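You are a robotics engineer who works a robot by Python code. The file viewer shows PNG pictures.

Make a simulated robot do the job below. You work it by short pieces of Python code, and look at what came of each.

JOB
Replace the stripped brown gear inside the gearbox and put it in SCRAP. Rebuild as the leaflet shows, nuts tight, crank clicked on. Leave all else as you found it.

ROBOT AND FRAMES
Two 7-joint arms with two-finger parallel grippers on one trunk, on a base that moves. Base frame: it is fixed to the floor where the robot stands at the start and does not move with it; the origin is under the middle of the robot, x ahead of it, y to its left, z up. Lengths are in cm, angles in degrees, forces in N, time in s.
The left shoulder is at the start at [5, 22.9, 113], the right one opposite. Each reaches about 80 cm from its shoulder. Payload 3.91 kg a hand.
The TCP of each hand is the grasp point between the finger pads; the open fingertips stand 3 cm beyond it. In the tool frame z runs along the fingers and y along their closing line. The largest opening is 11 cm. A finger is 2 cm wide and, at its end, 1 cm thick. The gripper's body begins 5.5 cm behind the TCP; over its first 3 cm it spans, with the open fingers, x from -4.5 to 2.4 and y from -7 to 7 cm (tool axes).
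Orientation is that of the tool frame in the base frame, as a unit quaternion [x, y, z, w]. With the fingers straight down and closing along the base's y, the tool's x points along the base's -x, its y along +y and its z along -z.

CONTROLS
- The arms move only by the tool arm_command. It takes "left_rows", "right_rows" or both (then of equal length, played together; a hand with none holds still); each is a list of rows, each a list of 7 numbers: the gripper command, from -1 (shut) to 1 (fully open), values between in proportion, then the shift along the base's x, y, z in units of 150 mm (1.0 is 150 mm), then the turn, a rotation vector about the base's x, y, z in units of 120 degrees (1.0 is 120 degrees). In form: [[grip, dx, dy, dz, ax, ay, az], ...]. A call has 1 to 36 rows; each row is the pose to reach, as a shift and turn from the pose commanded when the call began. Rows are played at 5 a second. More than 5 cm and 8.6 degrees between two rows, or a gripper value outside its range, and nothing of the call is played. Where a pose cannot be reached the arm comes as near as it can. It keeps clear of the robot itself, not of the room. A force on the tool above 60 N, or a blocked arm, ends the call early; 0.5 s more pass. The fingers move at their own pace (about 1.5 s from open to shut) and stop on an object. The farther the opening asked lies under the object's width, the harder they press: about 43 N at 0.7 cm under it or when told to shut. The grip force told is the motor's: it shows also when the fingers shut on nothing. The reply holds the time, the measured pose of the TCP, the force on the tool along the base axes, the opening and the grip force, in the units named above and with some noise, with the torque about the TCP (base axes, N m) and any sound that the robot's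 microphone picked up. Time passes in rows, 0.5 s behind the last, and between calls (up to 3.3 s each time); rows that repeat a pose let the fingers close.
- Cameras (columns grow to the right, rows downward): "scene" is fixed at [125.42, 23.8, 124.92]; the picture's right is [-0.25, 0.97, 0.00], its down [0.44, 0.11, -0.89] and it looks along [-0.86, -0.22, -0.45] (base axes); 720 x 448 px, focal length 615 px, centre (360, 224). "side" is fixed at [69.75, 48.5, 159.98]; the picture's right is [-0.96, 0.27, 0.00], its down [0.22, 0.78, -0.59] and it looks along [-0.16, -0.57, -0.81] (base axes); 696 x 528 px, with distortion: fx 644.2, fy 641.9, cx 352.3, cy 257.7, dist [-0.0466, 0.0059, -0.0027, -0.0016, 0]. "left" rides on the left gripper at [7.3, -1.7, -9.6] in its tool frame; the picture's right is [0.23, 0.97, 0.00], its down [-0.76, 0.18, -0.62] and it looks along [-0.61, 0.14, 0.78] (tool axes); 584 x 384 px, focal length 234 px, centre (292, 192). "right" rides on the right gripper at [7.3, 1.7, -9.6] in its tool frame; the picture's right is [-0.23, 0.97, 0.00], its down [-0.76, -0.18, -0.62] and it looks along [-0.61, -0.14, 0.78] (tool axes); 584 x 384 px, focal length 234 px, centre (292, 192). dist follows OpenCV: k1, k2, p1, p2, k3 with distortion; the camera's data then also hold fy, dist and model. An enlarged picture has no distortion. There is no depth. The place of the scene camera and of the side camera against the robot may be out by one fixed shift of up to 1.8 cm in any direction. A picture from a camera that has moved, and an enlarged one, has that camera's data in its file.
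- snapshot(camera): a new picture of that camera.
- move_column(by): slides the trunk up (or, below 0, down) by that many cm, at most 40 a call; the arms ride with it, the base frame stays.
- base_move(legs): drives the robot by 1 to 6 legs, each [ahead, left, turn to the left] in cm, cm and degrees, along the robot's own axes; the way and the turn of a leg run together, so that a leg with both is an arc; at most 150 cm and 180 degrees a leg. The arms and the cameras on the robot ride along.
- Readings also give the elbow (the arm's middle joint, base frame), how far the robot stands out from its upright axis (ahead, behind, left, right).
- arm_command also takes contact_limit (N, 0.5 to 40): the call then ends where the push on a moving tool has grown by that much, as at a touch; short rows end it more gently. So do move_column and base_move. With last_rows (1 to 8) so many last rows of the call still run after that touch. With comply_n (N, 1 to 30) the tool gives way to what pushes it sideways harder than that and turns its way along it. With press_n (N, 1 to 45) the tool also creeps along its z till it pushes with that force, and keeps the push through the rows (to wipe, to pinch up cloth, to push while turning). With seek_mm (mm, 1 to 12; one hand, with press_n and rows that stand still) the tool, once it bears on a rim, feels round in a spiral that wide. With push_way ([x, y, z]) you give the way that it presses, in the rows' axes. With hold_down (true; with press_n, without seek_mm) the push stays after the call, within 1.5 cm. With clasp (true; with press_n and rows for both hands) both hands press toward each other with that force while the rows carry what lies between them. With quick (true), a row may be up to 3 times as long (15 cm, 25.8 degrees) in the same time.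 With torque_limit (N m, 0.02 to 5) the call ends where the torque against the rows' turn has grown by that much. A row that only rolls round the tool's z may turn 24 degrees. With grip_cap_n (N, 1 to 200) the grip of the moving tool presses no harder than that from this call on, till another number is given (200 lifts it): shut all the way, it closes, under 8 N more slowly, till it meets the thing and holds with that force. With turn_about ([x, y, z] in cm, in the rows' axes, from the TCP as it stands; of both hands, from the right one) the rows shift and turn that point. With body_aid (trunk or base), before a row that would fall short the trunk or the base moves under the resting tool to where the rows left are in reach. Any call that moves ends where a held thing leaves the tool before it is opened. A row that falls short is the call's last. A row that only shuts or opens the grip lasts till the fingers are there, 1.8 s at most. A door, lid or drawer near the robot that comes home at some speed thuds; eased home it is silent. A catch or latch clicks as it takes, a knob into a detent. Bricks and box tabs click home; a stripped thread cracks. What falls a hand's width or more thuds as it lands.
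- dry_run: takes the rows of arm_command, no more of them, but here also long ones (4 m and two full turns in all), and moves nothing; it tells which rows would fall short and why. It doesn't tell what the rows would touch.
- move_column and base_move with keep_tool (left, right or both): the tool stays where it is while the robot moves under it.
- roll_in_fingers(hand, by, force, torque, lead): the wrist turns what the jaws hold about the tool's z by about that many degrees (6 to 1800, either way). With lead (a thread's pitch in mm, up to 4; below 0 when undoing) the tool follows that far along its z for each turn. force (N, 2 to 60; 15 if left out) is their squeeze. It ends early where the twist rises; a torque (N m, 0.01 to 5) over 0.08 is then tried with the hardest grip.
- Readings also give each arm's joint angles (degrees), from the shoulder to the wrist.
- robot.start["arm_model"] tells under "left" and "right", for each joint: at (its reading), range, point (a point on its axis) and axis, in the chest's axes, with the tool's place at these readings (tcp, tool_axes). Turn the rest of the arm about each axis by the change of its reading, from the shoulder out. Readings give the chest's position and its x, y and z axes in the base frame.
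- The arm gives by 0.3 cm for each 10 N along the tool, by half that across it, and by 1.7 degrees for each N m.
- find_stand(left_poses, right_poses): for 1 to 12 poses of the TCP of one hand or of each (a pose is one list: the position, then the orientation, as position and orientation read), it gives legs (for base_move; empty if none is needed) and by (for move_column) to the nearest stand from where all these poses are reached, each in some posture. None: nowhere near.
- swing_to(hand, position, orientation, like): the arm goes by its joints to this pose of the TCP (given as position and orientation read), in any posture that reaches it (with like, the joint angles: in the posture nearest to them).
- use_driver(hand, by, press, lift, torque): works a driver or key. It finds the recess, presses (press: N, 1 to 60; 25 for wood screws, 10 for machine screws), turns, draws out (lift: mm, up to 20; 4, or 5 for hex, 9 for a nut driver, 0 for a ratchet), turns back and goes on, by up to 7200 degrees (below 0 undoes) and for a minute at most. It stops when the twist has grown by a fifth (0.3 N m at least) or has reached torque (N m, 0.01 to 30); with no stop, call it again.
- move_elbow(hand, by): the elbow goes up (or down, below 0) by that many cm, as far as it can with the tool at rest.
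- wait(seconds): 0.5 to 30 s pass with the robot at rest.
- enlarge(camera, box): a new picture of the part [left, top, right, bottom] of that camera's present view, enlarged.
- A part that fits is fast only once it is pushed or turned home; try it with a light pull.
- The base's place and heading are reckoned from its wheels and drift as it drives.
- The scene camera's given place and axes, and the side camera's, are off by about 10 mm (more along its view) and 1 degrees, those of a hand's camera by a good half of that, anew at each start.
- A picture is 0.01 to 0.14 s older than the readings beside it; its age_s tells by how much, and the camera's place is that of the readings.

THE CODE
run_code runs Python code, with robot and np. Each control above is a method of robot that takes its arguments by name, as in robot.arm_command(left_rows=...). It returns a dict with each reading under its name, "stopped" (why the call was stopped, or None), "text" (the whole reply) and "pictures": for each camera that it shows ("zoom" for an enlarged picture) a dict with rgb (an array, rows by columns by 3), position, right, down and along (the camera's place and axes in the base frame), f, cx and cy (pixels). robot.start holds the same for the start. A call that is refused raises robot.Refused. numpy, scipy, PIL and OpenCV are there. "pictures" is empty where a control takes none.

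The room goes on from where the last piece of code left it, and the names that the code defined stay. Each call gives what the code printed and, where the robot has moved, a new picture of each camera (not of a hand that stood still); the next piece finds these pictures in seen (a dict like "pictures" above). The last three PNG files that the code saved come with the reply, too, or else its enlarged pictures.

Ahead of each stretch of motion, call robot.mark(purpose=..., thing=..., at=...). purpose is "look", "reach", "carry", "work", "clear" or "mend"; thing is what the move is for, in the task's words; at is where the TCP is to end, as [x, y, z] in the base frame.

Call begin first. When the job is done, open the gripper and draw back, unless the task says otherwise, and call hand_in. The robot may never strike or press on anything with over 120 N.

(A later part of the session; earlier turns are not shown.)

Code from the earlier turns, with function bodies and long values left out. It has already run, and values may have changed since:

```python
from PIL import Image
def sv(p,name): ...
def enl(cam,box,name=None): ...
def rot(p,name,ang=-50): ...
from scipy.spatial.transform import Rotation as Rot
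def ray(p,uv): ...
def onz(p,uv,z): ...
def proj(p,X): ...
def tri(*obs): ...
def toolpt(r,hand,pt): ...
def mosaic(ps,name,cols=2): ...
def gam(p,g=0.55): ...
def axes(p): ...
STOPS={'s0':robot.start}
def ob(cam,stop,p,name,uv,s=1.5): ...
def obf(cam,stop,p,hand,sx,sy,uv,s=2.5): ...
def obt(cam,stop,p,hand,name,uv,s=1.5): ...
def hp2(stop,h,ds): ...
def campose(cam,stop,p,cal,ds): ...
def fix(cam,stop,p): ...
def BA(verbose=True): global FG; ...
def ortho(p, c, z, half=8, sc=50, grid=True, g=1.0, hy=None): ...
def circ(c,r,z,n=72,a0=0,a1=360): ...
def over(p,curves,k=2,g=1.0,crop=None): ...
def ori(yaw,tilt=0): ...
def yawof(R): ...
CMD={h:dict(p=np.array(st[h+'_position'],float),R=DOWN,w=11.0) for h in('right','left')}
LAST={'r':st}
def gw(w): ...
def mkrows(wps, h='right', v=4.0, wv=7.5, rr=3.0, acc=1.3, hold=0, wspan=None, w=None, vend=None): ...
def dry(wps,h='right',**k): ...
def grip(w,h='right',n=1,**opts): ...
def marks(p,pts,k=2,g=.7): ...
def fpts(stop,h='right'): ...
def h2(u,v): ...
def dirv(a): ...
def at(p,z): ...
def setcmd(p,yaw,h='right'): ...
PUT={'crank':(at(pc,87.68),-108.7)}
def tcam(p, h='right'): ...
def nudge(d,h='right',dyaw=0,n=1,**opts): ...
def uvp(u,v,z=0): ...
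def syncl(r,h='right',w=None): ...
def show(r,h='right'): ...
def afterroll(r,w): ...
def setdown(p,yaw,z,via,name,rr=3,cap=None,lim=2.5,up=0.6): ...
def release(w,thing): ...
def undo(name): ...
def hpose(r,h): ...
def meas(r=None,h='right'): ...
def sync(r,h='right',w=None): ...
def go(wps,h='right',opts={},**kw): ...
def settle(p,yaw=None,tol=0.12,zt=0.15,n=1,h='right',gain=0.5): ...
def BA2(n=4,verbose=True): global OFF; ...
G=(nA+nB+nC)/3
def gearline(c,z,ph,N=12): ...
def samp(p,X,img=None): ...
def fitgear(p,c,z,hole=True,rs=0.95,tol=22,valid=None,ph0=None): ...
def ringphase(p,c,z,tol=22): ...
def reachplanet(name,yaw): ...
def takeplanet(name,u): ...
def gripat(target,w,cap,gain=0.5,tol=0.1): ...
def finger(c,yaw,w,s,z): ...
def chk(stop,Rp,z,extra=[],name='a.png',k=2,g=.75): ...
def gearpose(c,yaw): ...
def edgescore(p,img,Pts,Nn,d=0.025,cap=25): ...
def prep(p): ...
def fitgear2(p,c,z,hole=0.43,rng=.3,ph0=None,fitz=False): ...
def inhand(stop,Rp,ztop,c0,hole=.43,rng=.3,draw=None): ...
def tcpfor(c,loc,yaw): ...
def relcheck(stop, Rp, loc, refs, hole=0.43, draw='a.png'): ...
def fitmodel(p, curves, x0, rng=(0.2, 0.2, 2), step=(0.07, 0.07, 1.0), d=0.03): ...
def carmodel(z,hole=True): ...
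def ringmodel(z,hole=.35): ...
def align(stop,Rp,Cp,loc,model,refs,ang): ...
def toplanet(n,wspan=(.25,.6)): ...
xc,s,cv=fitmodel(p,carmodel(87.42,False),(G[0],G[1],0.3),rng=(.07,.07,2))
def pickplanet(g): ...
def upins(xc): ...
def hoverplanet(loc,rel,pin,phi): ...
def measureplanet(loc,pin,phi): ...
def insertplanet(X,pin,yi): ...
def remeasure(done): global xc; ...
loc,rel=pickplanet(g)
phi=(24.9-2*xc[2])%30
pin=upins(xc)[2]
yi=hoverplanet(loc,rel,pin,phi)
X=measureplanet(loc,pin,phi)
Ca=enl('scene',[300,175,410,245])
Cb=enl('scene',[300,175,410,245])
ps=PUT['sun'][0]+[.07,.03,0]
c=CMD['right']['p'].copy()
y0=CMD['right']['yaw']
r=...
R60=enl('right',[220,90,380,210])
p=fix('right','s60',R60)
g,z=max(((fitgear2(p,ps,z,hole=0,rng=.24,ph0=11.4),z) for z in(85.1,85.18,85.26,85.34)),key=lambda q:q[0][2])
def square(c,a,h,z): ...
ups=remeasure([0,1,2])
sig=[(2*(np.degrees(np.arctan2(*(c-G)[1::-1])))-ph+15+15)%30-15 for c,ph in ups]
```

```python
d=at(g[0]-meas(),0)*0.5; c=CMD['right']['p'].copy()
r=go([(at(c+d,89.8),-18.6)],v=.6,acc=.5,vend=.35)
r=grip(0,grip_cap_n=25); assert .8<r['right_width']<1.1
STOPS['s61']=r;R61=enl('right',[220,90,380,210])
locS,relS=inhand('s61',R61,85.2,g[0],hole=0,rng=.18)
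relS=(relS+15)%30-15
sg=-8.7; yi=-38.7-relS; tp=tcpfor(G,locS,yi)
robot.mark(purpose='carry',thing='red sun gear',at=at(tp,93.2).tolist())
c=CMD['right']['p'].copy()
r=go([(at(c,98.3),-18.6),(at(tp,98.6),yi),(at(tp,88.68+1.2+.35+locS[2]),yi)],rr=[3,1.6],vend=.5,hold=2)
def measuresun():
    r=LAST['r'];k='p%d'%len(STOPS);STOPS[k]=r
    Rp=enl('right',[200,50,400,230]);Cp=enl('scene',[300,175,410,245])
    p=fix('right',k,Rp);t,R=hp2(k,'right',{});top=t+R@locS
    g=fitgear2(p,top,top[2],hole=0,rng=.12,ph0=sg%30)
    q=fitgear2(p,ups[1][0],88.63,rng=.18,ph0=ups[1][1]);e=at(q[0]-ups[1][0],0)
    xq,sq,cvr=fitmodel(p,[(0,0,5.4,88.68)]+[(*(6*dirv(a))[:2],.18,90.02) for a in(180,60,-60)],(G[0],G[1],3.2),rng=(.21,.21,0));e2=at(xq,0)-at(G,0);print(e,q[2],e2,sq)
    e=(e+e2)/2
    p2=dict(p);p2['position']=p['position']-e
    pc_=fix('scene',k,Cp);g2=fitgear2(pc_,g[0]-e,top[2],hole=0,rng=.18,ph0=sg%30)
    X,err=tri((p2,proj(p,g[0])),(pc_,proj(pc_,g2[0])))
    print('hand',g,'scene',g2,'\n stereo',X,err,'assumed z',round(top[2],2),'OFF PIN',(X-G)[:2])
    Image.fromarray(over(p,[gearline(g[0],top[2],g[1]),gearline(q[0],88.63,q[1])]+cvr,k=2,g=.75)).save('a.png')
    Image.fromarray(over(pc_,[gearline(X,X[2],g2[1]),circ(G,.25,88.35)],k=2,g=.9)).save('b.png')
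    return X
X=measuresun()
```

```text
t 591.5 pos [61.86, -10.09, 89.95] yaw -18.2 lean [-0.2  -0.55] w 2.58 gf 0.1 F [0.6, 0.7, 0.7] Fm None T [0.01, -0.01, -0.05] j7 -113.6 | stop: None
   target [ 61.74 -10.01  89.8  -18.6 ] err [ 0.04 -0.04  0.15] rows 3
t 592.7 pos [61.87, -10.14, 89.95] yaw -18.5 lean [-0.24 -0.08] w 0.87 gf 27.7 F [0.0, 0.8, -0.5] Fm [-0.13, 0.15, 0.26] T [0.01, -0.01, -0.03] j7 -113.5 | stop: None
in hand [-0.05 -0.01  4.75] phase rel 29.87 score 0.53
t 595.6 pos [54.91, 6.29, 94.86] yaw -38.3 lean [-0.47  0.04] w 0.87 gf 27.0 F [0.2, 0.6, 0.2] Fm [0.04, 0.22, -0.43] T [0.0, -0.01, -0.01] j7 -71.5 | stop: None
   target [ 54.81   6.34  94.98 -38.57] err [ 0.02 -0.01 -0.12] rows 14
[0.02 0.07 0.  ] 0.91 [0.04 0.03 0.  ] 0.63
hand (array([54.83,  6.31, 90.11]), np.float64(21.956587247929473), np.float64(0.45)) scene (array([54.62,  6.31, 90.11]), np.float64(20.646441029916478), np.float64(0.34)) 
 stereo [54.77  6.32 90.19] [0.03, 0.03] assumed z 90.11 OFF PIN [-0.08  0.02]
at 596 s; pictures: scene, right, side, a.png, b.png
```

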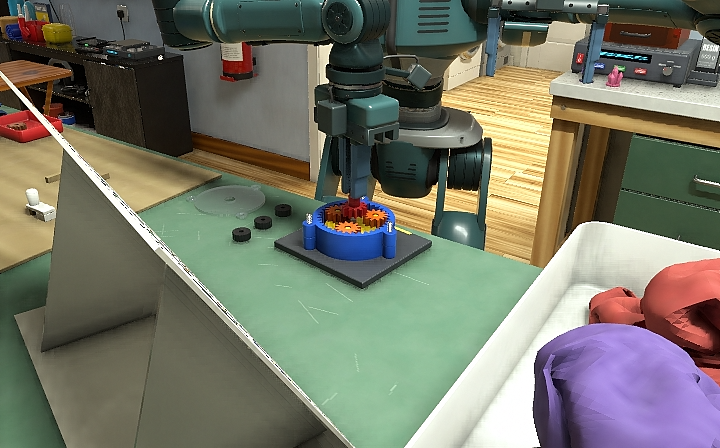

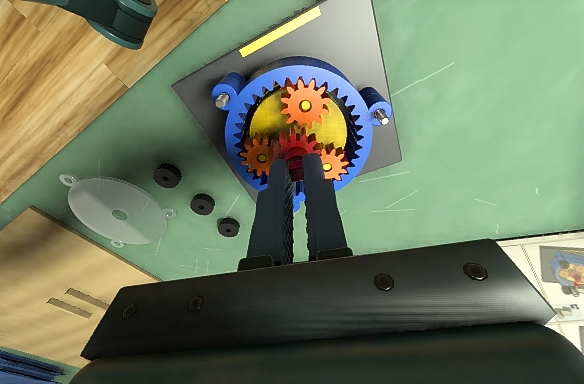

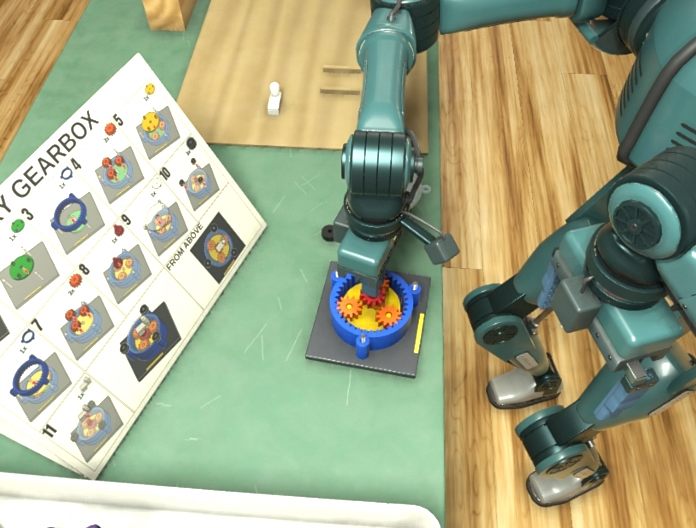

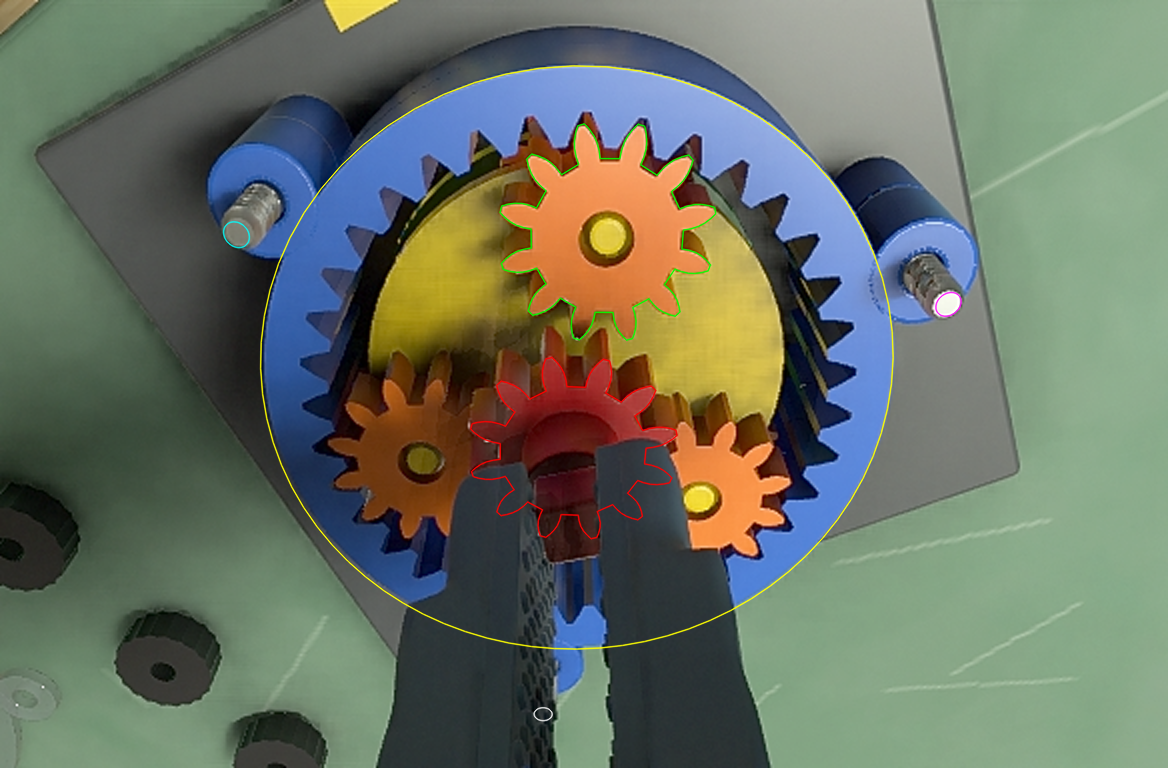

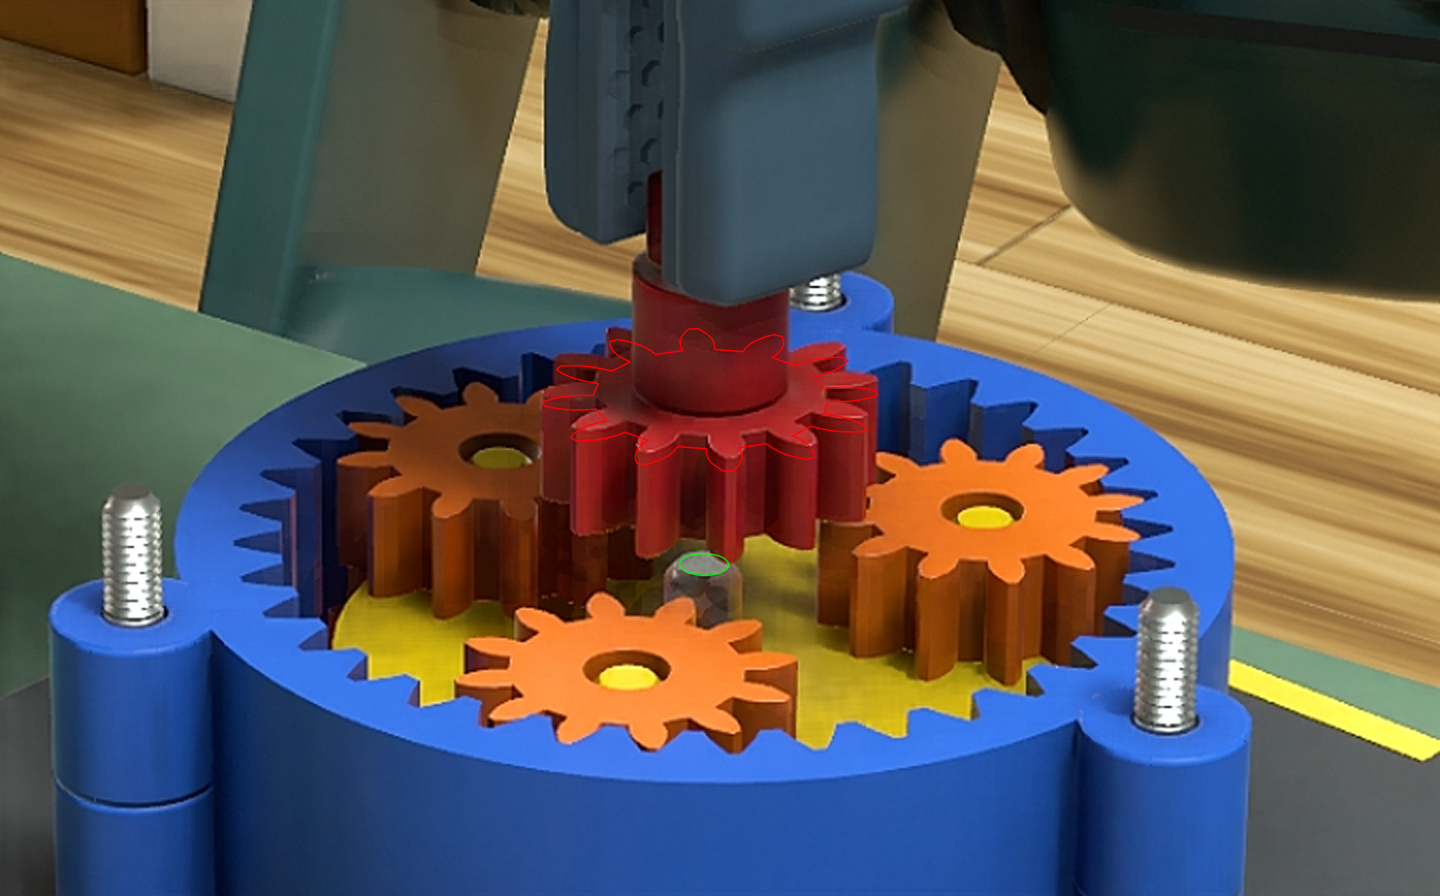

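```python
c=CMD['right']['p'].copy()+[0.06,-0.015,0]
r=go([(at(c,c[2]-.1),yi),(at(c,92.95),yi)],v=.2,acc=.2,rr=.03,opts=dict(contact_limit=3.5),k=0)
Cb=enl('scene',[300,175,410,245],'b.png');Rb=enl('right',[210,70,390,210],'a.png')
```

```text
t 598.6 pos [55.04, 6.28, 93.18] yaw -38.3 lean [-0.47  0.04] w 0.87 gf 27.3 F [-0.4, -1.1, 1.0] Fm None T [-0.01, 0.0, 0.01] j7 -71.8 | stop: stopped in row 11 (right hand): the force on the tool changed by as much as was asked; the commanded pose now lies on the row's line, as far along as the tool got
   target [ 54.88   6.32  92.95 -38.57] err [ 0.08 -0.    0.23] rows 11
at 599 s; pictures: scene, right, side, b.png, a.png
```

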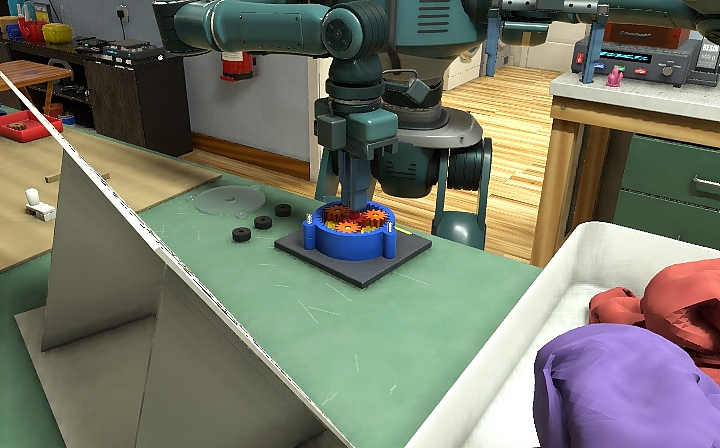

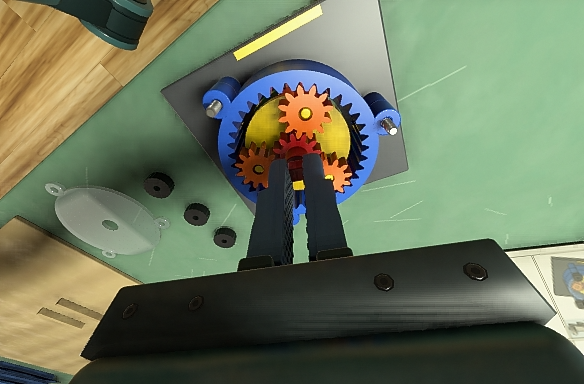

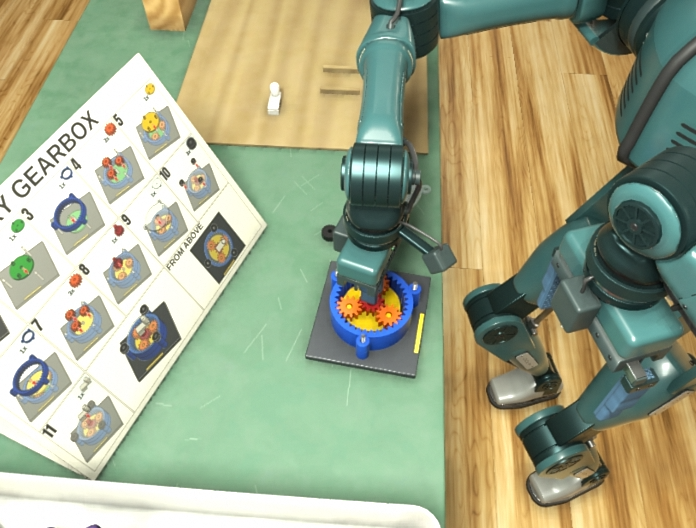

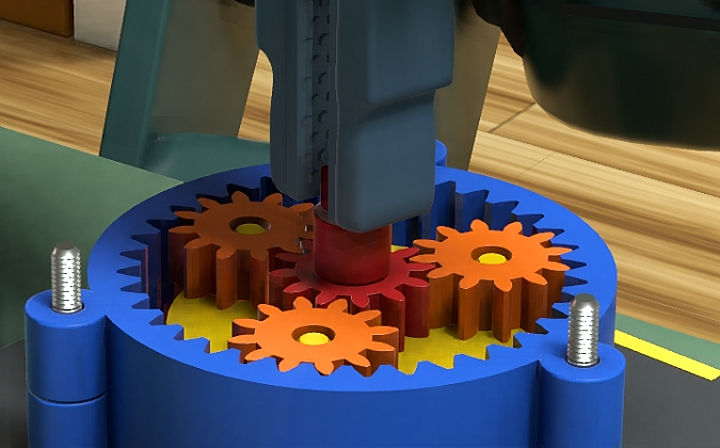

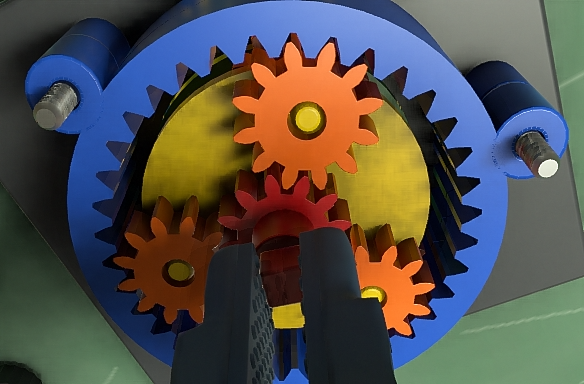

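```python
release(2.4,'red sun gear')
pL=PUT['lid'][0]+[.07,.03,0]; yl=-18.5; p0=at(pL,0)-2.5*dirv(yl)
robot.mark(purpose='reach',thing='lid',at=at(pL,87.1).tolist())
c=CMD['right']['p'].copy()
r=go([(at(c,97),yi),(at(p0,94),yl),(at(p0,88.4),yl)],rr=[1.8,2.4],vend=.6,w=11,wspan=(.2,.6),hold=1)
STOPS['s63']=r;R63=enl('right',[170,50,430,250]);p=fix('right','s63',R63)
def lidmodel(z):
    m=[(0,0,5.4,z),(0,0,.85,z),(0,0,.85,z-.4)]
    for a in(180,60,-60): m+=[(*(6*dirv(a))[:2],.83,z),(*(6*dirv(a))[:2],.35,z)]
    return m
(xl,s,cv),z=max(((fitmodel(p,lidmodel(z),(pL[0],pL[1],yl),rng=(.28,.28,1)),z) for z in np.arange(84.3,84.61,.075)),key=lambda q:q[0][1])
t,R=hp2('s63','right',{});print(xl,z,s,R.T@(at(xl,z)-t))
Image.fromarray(over(p,cv,k=2,g=.8)).save('a.png')
S63=enl('side',[313,252,429,368],'b.png');q=fix('side','s63',S63)
print(fitgear(q,G,88.63,hole=False,rs=1.05));xr,s,cvr=fitmodel(q,ringmodel(88.68),(G[0],G[1],3.2),rng=(.07,.07,1));print('ring',xr,s)
```

```text
t 599.1 pos [55.03, 6.28, 93.17] yaw -38.3 lean [-0.47  0.04] w 2.37 gf 0.1 F [0.5, 0.6, 0.3] Fm [0.09, -0.01, 0.36] T [0.01, 0.04, 0.01] j7 -71.8 | stop: None
t 602.1 pos [43.09, -15.11, 88.48] yaw -18.6 lean [-0.26 -0.19] w 11.0 gf 0.1 F [-0.2, 0.3, 0.7] Fm None T [-0.05, 0.02, -0.01] j7 -90.9 | stop: None
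   target [ 43.09 -15.06  88.4  -18.5 ] err [-0.08 -0.01  0.08] rows 14
[ 45.55 -15.82 -18.62] 84.375 0.39 [-2.66  0.12  4.1 ]
(array([54.82,  6.29, 88.63]), np.float64(21.86010206285699), np.float64(0.51))
ring [54.87  6.32  3.11] 0.8
at 602 s; pictures: scene, right, side, a.png, b.png
```

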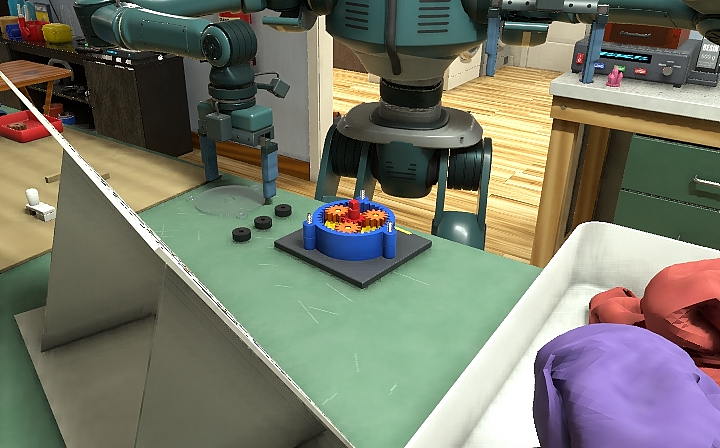

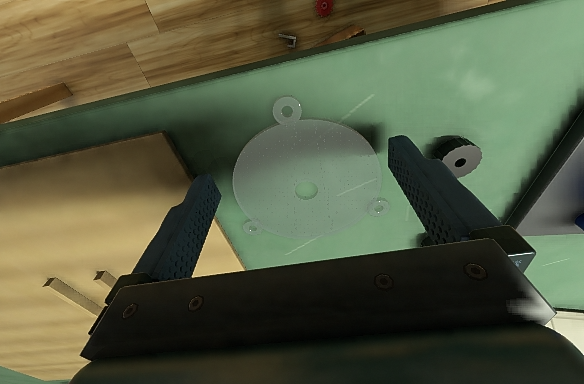

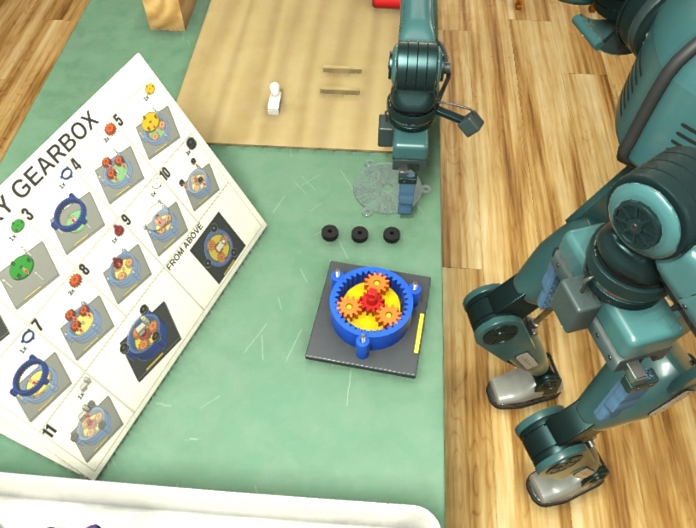

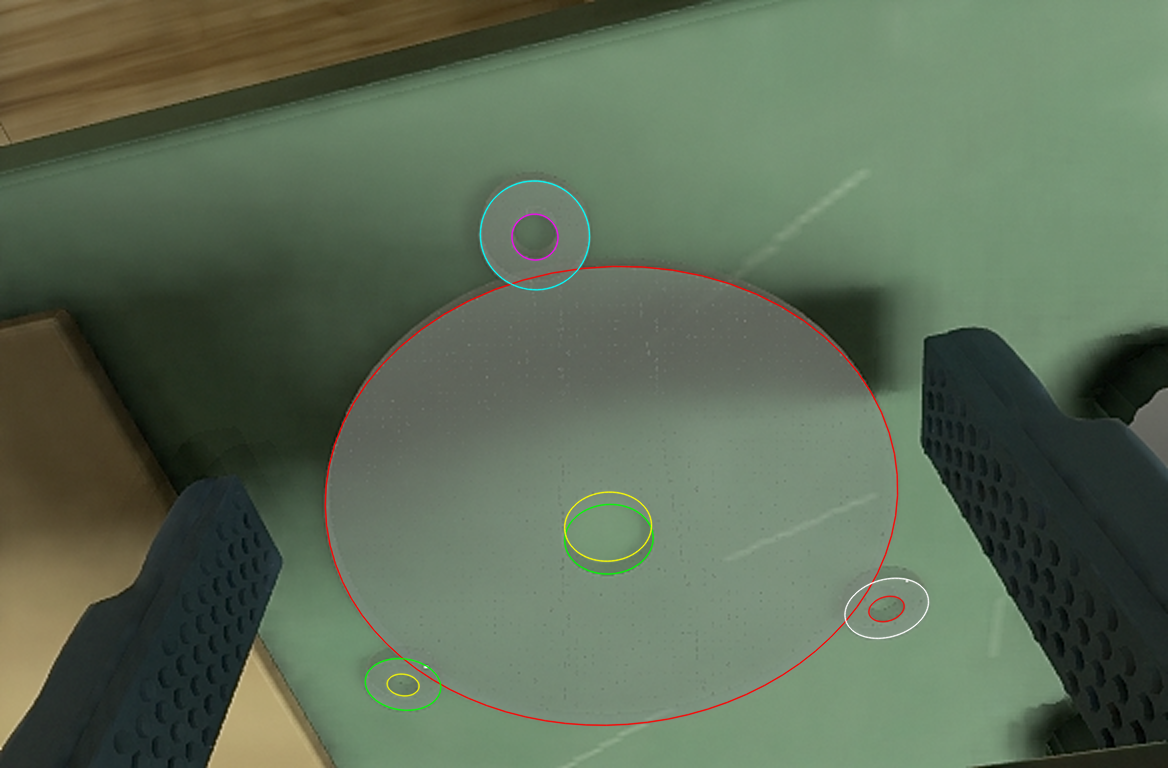

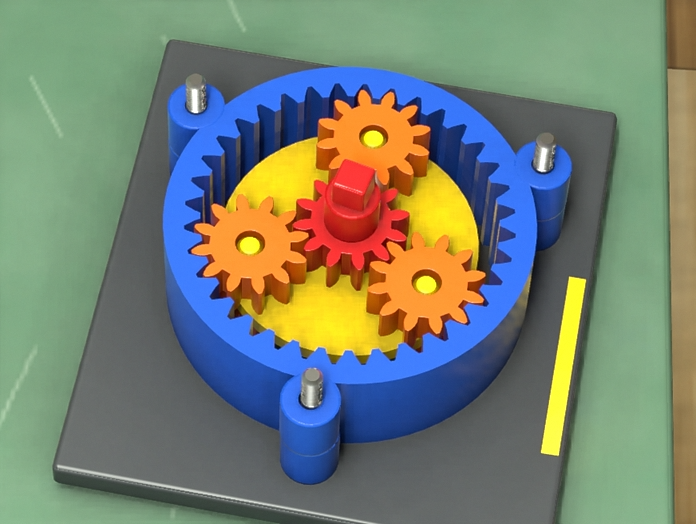

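```python
c=CMD['right']['p'].copy(); m=meas(); d=at(xl,0)-at(m,0); tgt=c+d; dz=c[2]-m[2]; print(d,dz)
zt=87.10+0.5*dz
r=go([(at(tgt-2.55*dirv(yl),88.0),yl),(at(tgt-2.55*dirv(yl),zt),yl),(at(tgt,zt),yl)],rr=[.1,.4],v=.5,acc=.4,vend=.3,opts=dict(contact_limit=3))
STOPS['s64']=r
if not r['stopped']:
    r=grip(10.0,grip_cap_n=25);STOPS['s64']=r
R64=enl('right',[170,30,430,250]);p=fix('right','s64',R64);t,R=hp2('s64','right',{})
(x,s,cv),z=max(((fitmodel(p,lidmodel(z),xl,rng=(.21,.21,1)),z) for z in np.arange(84.25,84.56,.06)),key=lambda q:q[0][1])
locL=R.T@(at(x,z)-t);relL=x[2]-yawof(Rot.from_matrix(R));print(x,z,s,locL,relL)
Image.fromarray(over(p,cv,k=2,g=.8)).save('a.png');C64=enl('scene',[170,165,290,240],'b.png')
```

```text
[ 2.54 -0.75  0.  ] -0.0519999999999925
t 603.8 pos [43.76, -15.21, 87.07] yaw -18.6 lean [-0.24 -0.08] w 11.0 gf 0.0 F [-0.3, -0.3, 0.1] Fm None T [-0.01, 0.03, 0.0] j7 -92.2 | stop: stopped in row 6 (right hand): the force on the tool changed by as much as was asked; the commanded pose now lies on the row's line, as far along as the tool got
   target [ 45.6  -15.81  87.07 -18.5 ] err [-1.92  0.64 -0.  ] rows 9
[ 45.54 -15.77 -18.63] 84.37 0.39 [-1.96  0.04  2.69] 0.007628565436576196
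at 604 s; pictures: scene, right, side, a.png, b.png
```

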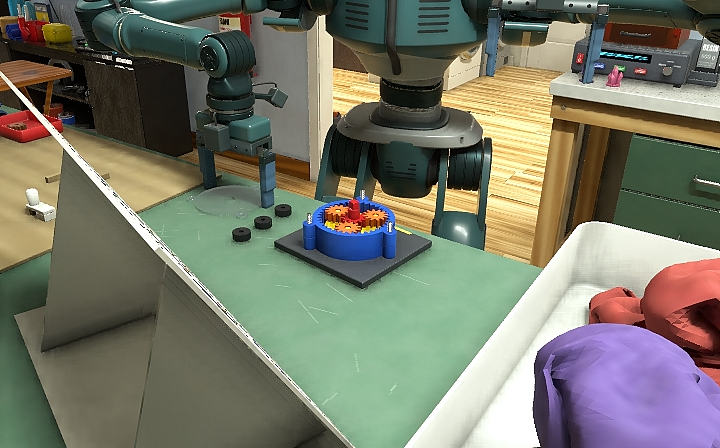

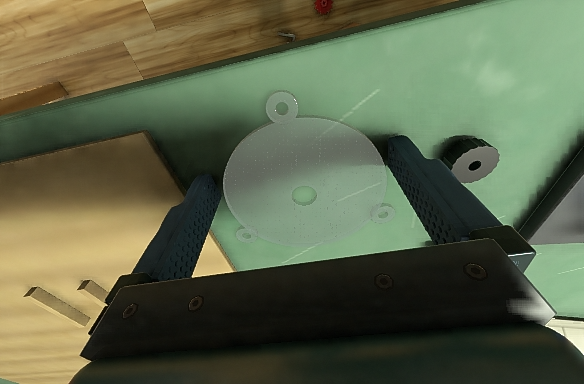

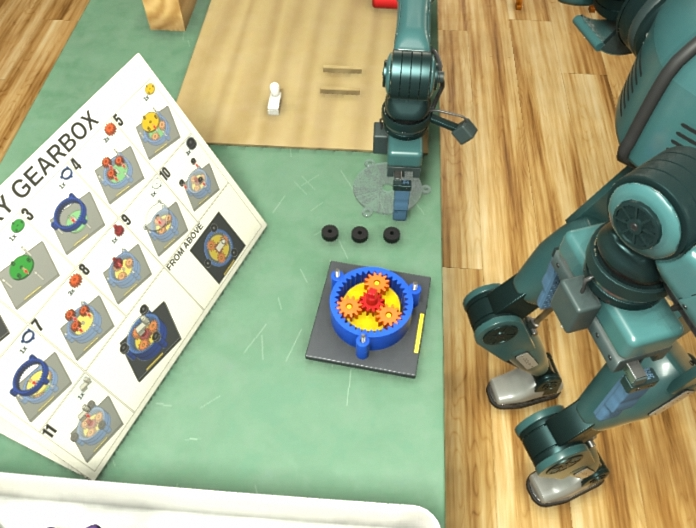

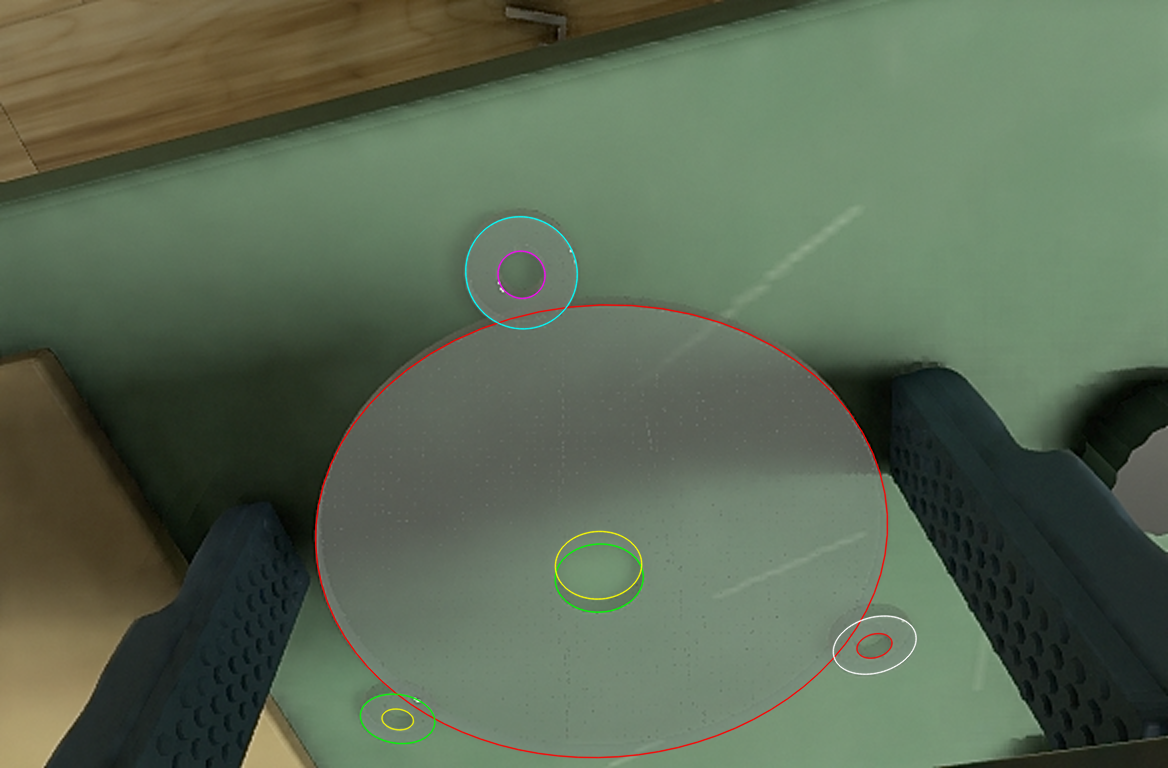

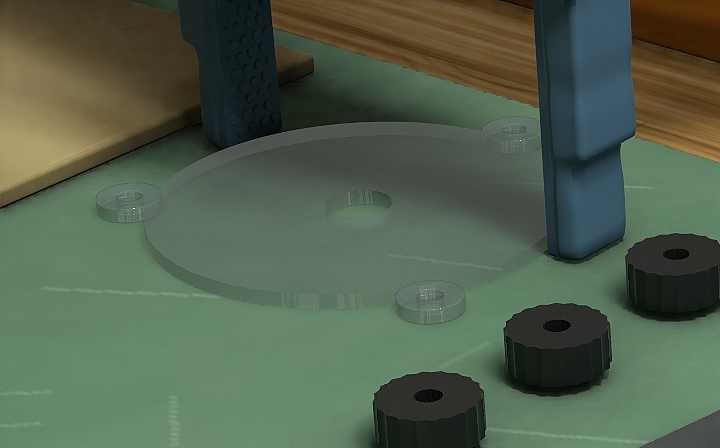

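```python
c=CMD['right']['p'].copy(); m=meas(); d=at(x,0)-at(m,0); tgt=c+d
r=go([(c+[0,0,.12]+0.15*d,yl),(tgt+[0,0,.12],yl),(tgt+[0,0,0.0],yl)],rr=[.05,.05],v=.5,acc=.35,vend=.15,opts=dict(contact_limit=3))
print(meas()-at(x,0))
if np.linalg.norm((meas()-at(x,0))[:2])<.35:
    r=grip(10.0,grip_cap_n=25)
STOPS['s65']=r
R65=enl('right',[170,30,430,250]);p=fix('right','s65',R65);t,R=hp2('s65','right',{})
(x,s,cv),z=max(((fitmodel(p,lidmodel(z),x,rng=(.21,.21,1)),z) for z in np.arange(84.25,84.56,.06)),key=lambda q:q[0][1])
locL=R.T@(at(x,z)-t);relL=x[2]-yawof(Rot.from_matrix(R));print(x,z,s,locL,relL)
Image.fromarray(over(p,cv,k=2,g=.8)).save('a.png');C64=enl('scene',[170,165,290,240],'b.png')
```

```text
t 605.5 pos [45.59, -15.92, 87.15] yaw -18.6 lean [-0.24 -0.08] w 11.0 gf 0.1 F [0.4, 0.8, -0.1] Fm None T [0.01, 0.02, 0.02] j7 -95.6 | stop: None
   target [ 45.54 -15.77  87.07 -18.5 ] err [-0.03 -0.11  0.08] rows 6
[-0.03 -0.11 87.15]
t 606.1 pos [45.59, -15.93, 87.1] yaw -18.8 lean [-0.26 -0.19] w 10.71 gf 24.1 F [1.4, 0.6, -0.3] Fm [-0.03, -0.21, 0.43] T [-0.02, -0.03, 0.01] j7 -95.5 | stop: None
[ 45.51 -15.91 -18.72] 84.37 0.51 [-0.01 -0.    2.73] 0.03321791209495473
at 606 s; pictures: scene, right, side, a.png, b.png
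```

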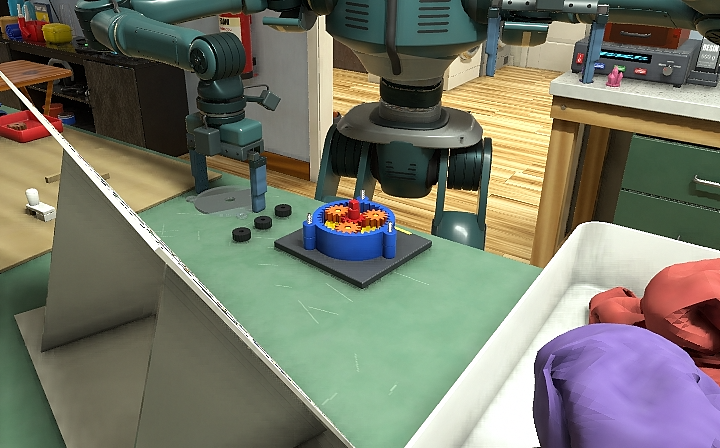

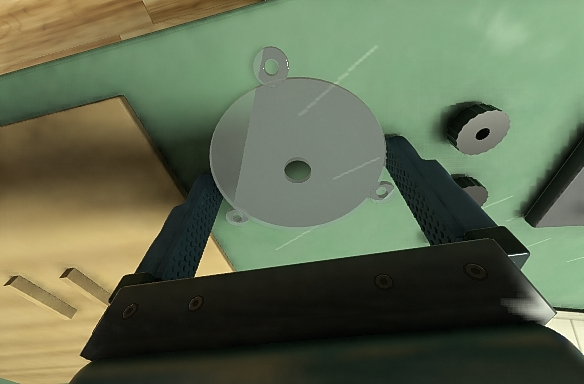

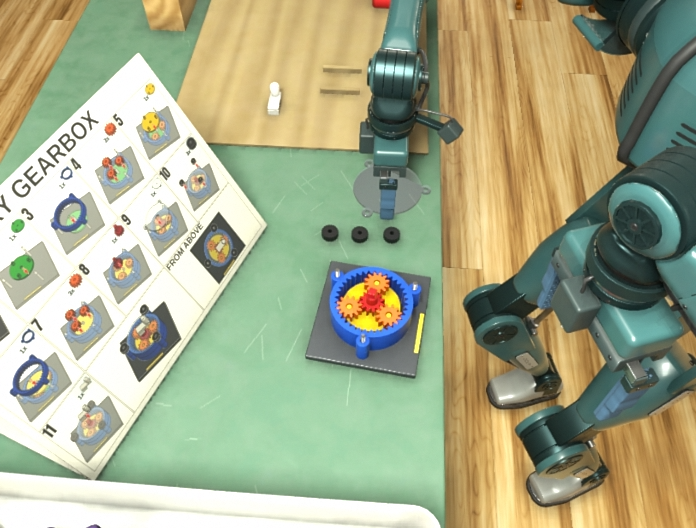

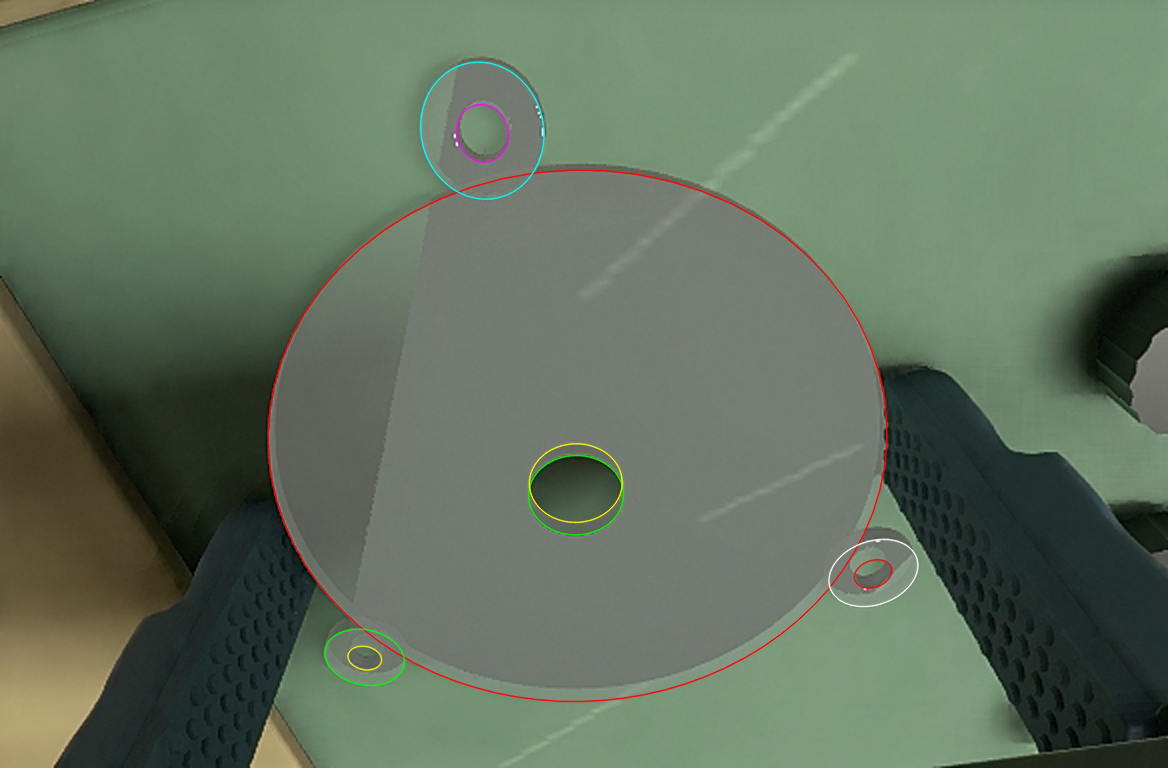

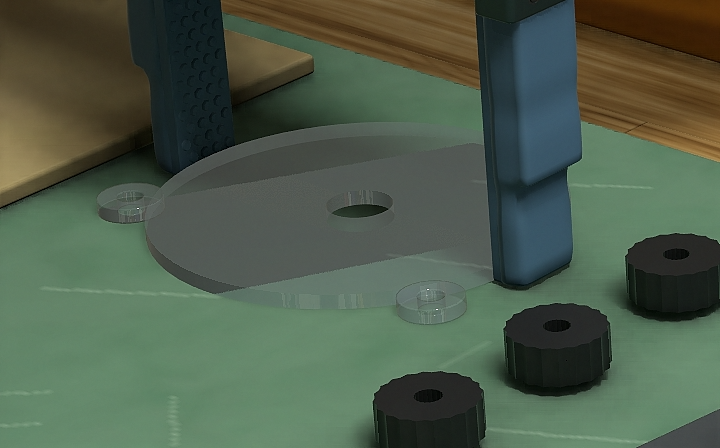

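```python
yi=3.2-relL; tp=tcpfor(G,locL,yi)
robot.mark(purpose='carry',thing='lid',at=at(tp,91.8).tolist())
c=CMD['right']['p'].copy()
r=go([(at(c,94),yl),(at(c+[3,8,0],97),-12),(at(tp,97.2),yi),(at(tp,94.5),yi)],rr=[2.5,3,1.3],vend=.5,acc=.7,v=3,hold=2)
STOPS['s66']=r;R66=enl('right',[170,20,430,250]);C66=enl('scene',[290,170,415,250])
refs=([(0,0,5.4,88.68)]+[(*(6*dirv(a))[:2],.18,90.02) for a in(180,60,-60)]+[(*(Rot.from_euler('z',-3.2,degrees=True).apply(c_-G))[:2],.43,88.63) for c_,_ in ups],(G[0],G[1],3.2))
x,xq,x2=align('s66',R66,C66,locL,lidmodel,refs,3.2)
```

```text
t 609.8 pos [54.84, 6.23, 94.46] yaw 3.3 lean [-0.22 -0.46] w 10.71 gf 23.5 F [-0.5, 0.5, -0.6] Fm [0.24, -0.07, -0.5] T [0.0, -0.01, 0.02] j7 -113.1 | stop: None
   target [54.83  6.3  94.5   3.17] err [-0.07 -0.03 -0.04] rows 18
hand [54.76  6.25  3.35] 0.51 [-0.01 -0.    2.73]
ref [54.72  6.28  3.08] 0.56 off [ 0.04 -0.03]
scene [54.74  6.22  3.66] 0.49 off [-0.1  -0.08]
at 610 s; pictures: scene, right, side, a.png, b.png
```

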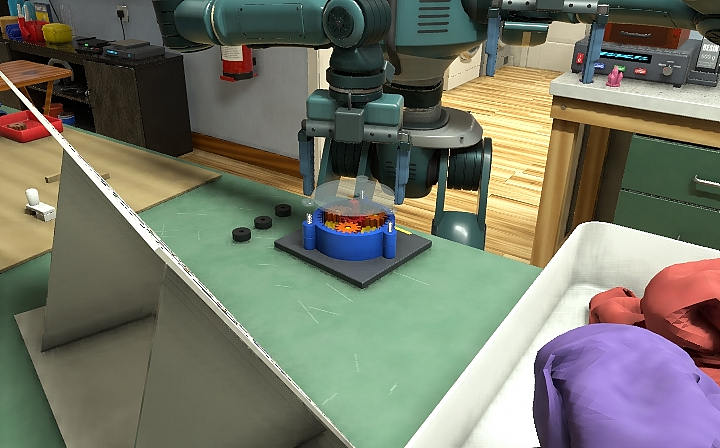

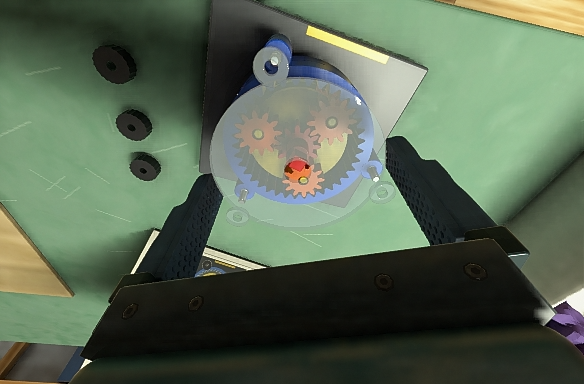

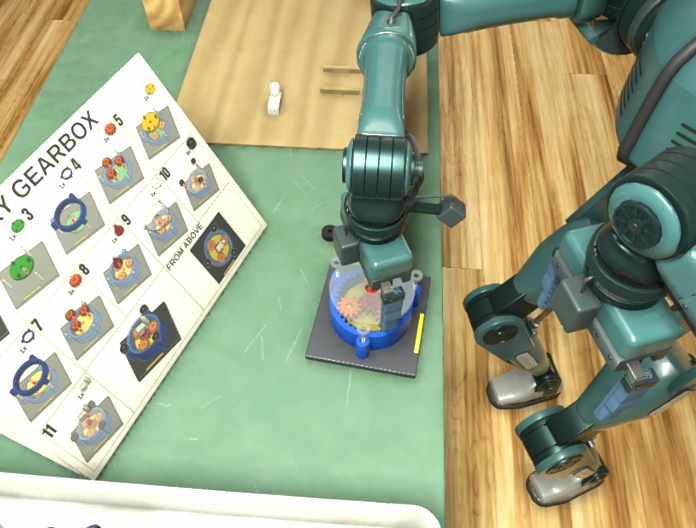

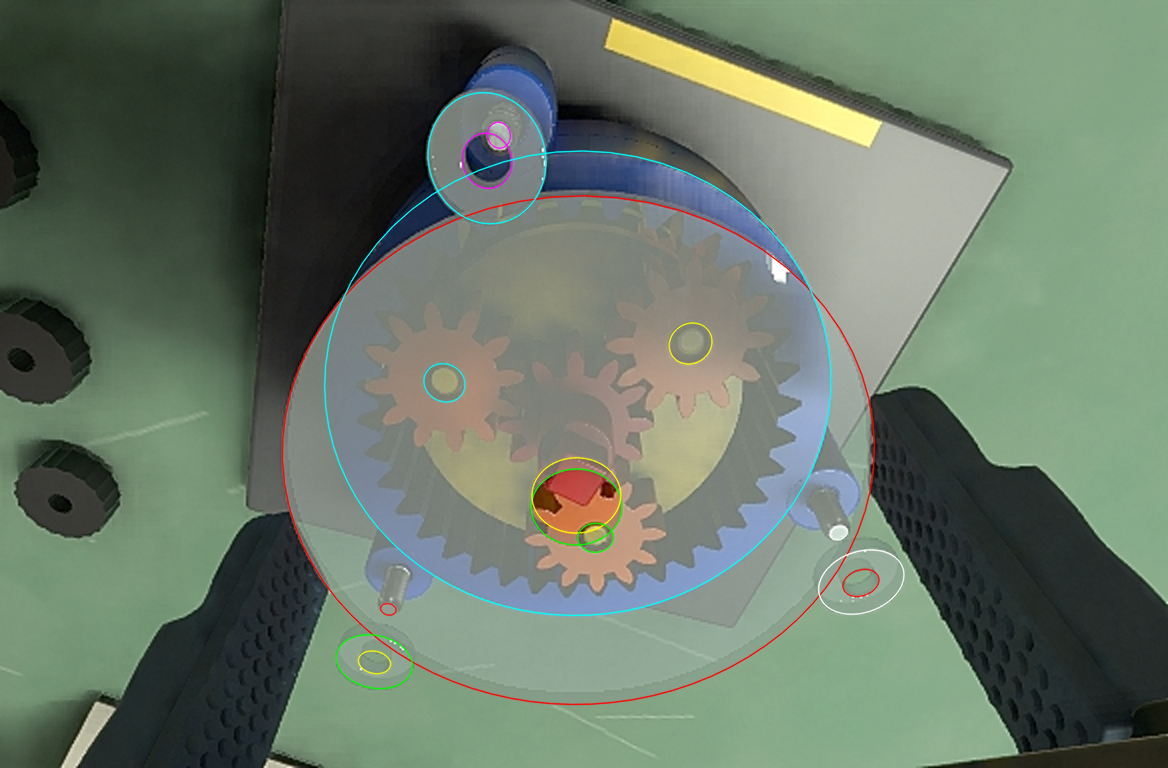

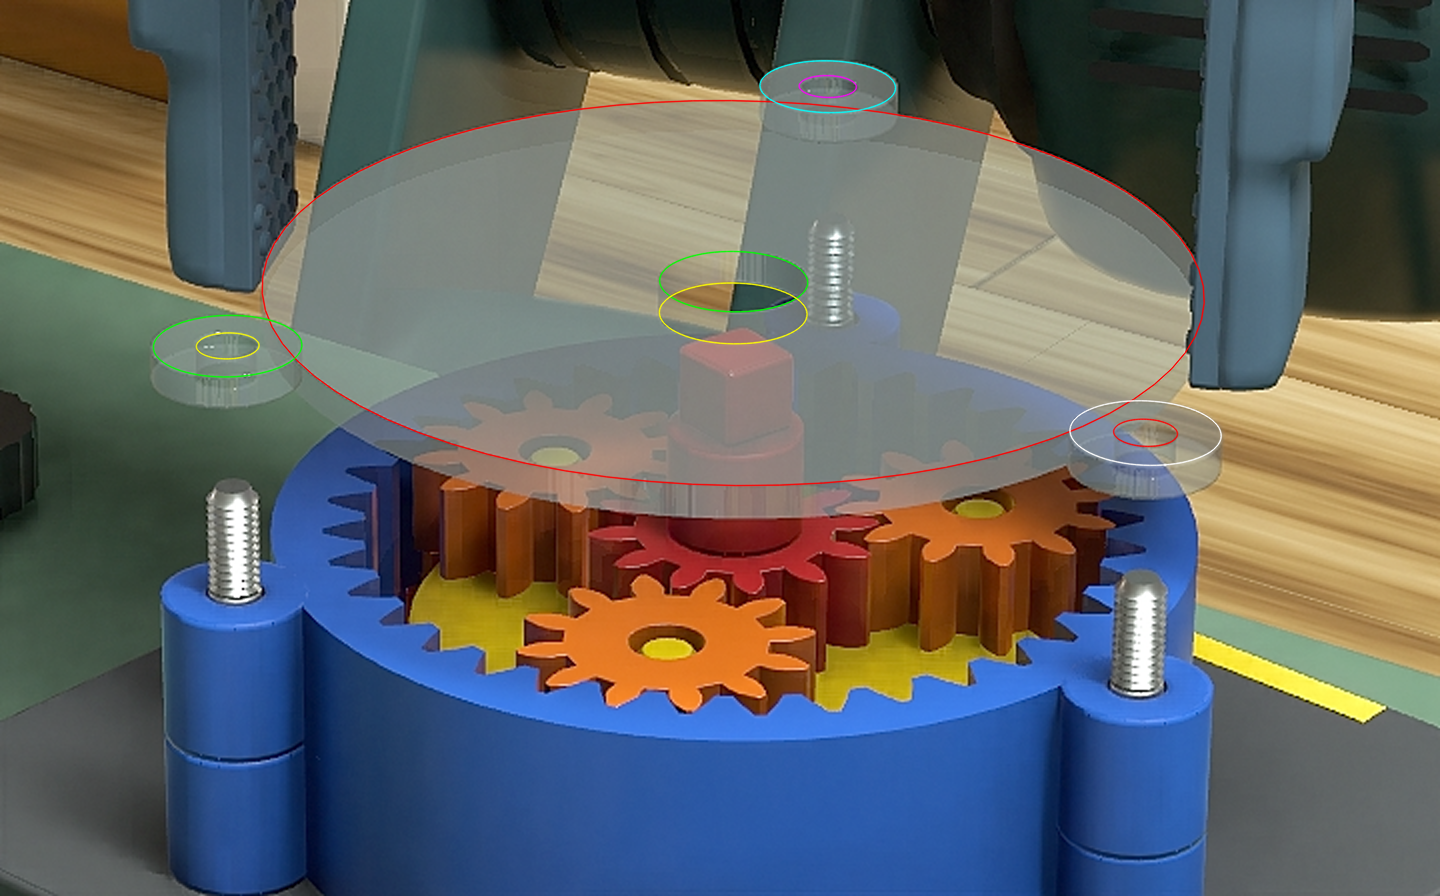

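```python
c=CMD['right']['p'].copy()+[0.0,0.035,0]
r=go([(at(c,c[2]-.15),yi),(at(c,91.5),yi)],v=.2,acc=.2,rr=.03,opts=dict(contact_limit=3),k=0)
STOPS['s67']=r;Cb=enl('scene',[290,175,415,255],'b.png');Rb=enl('right',[170,20,430,250],'a.png')
```

```text
t 612.3 pos [54.93, 6.11, 93.07] yaw 3.3 lean [-0.22 -0.46] w 10.71 gf 24.0 F [0.5, 0.0, -0.5] Fm None T [0.0, 0.0, 0.01] j7 -113.2 | stop: stopped in row 10 (right hand): the force on the tool changed by as much as was asked; the commanded pose now lies on the row's line, as far along as the tool got
   target [54.81  6.33 91.5   3.17] err [ 0.04 -0.18  1.57] rows 15
at 612 s; pictures: scene, right, side, b.png, a.png
```

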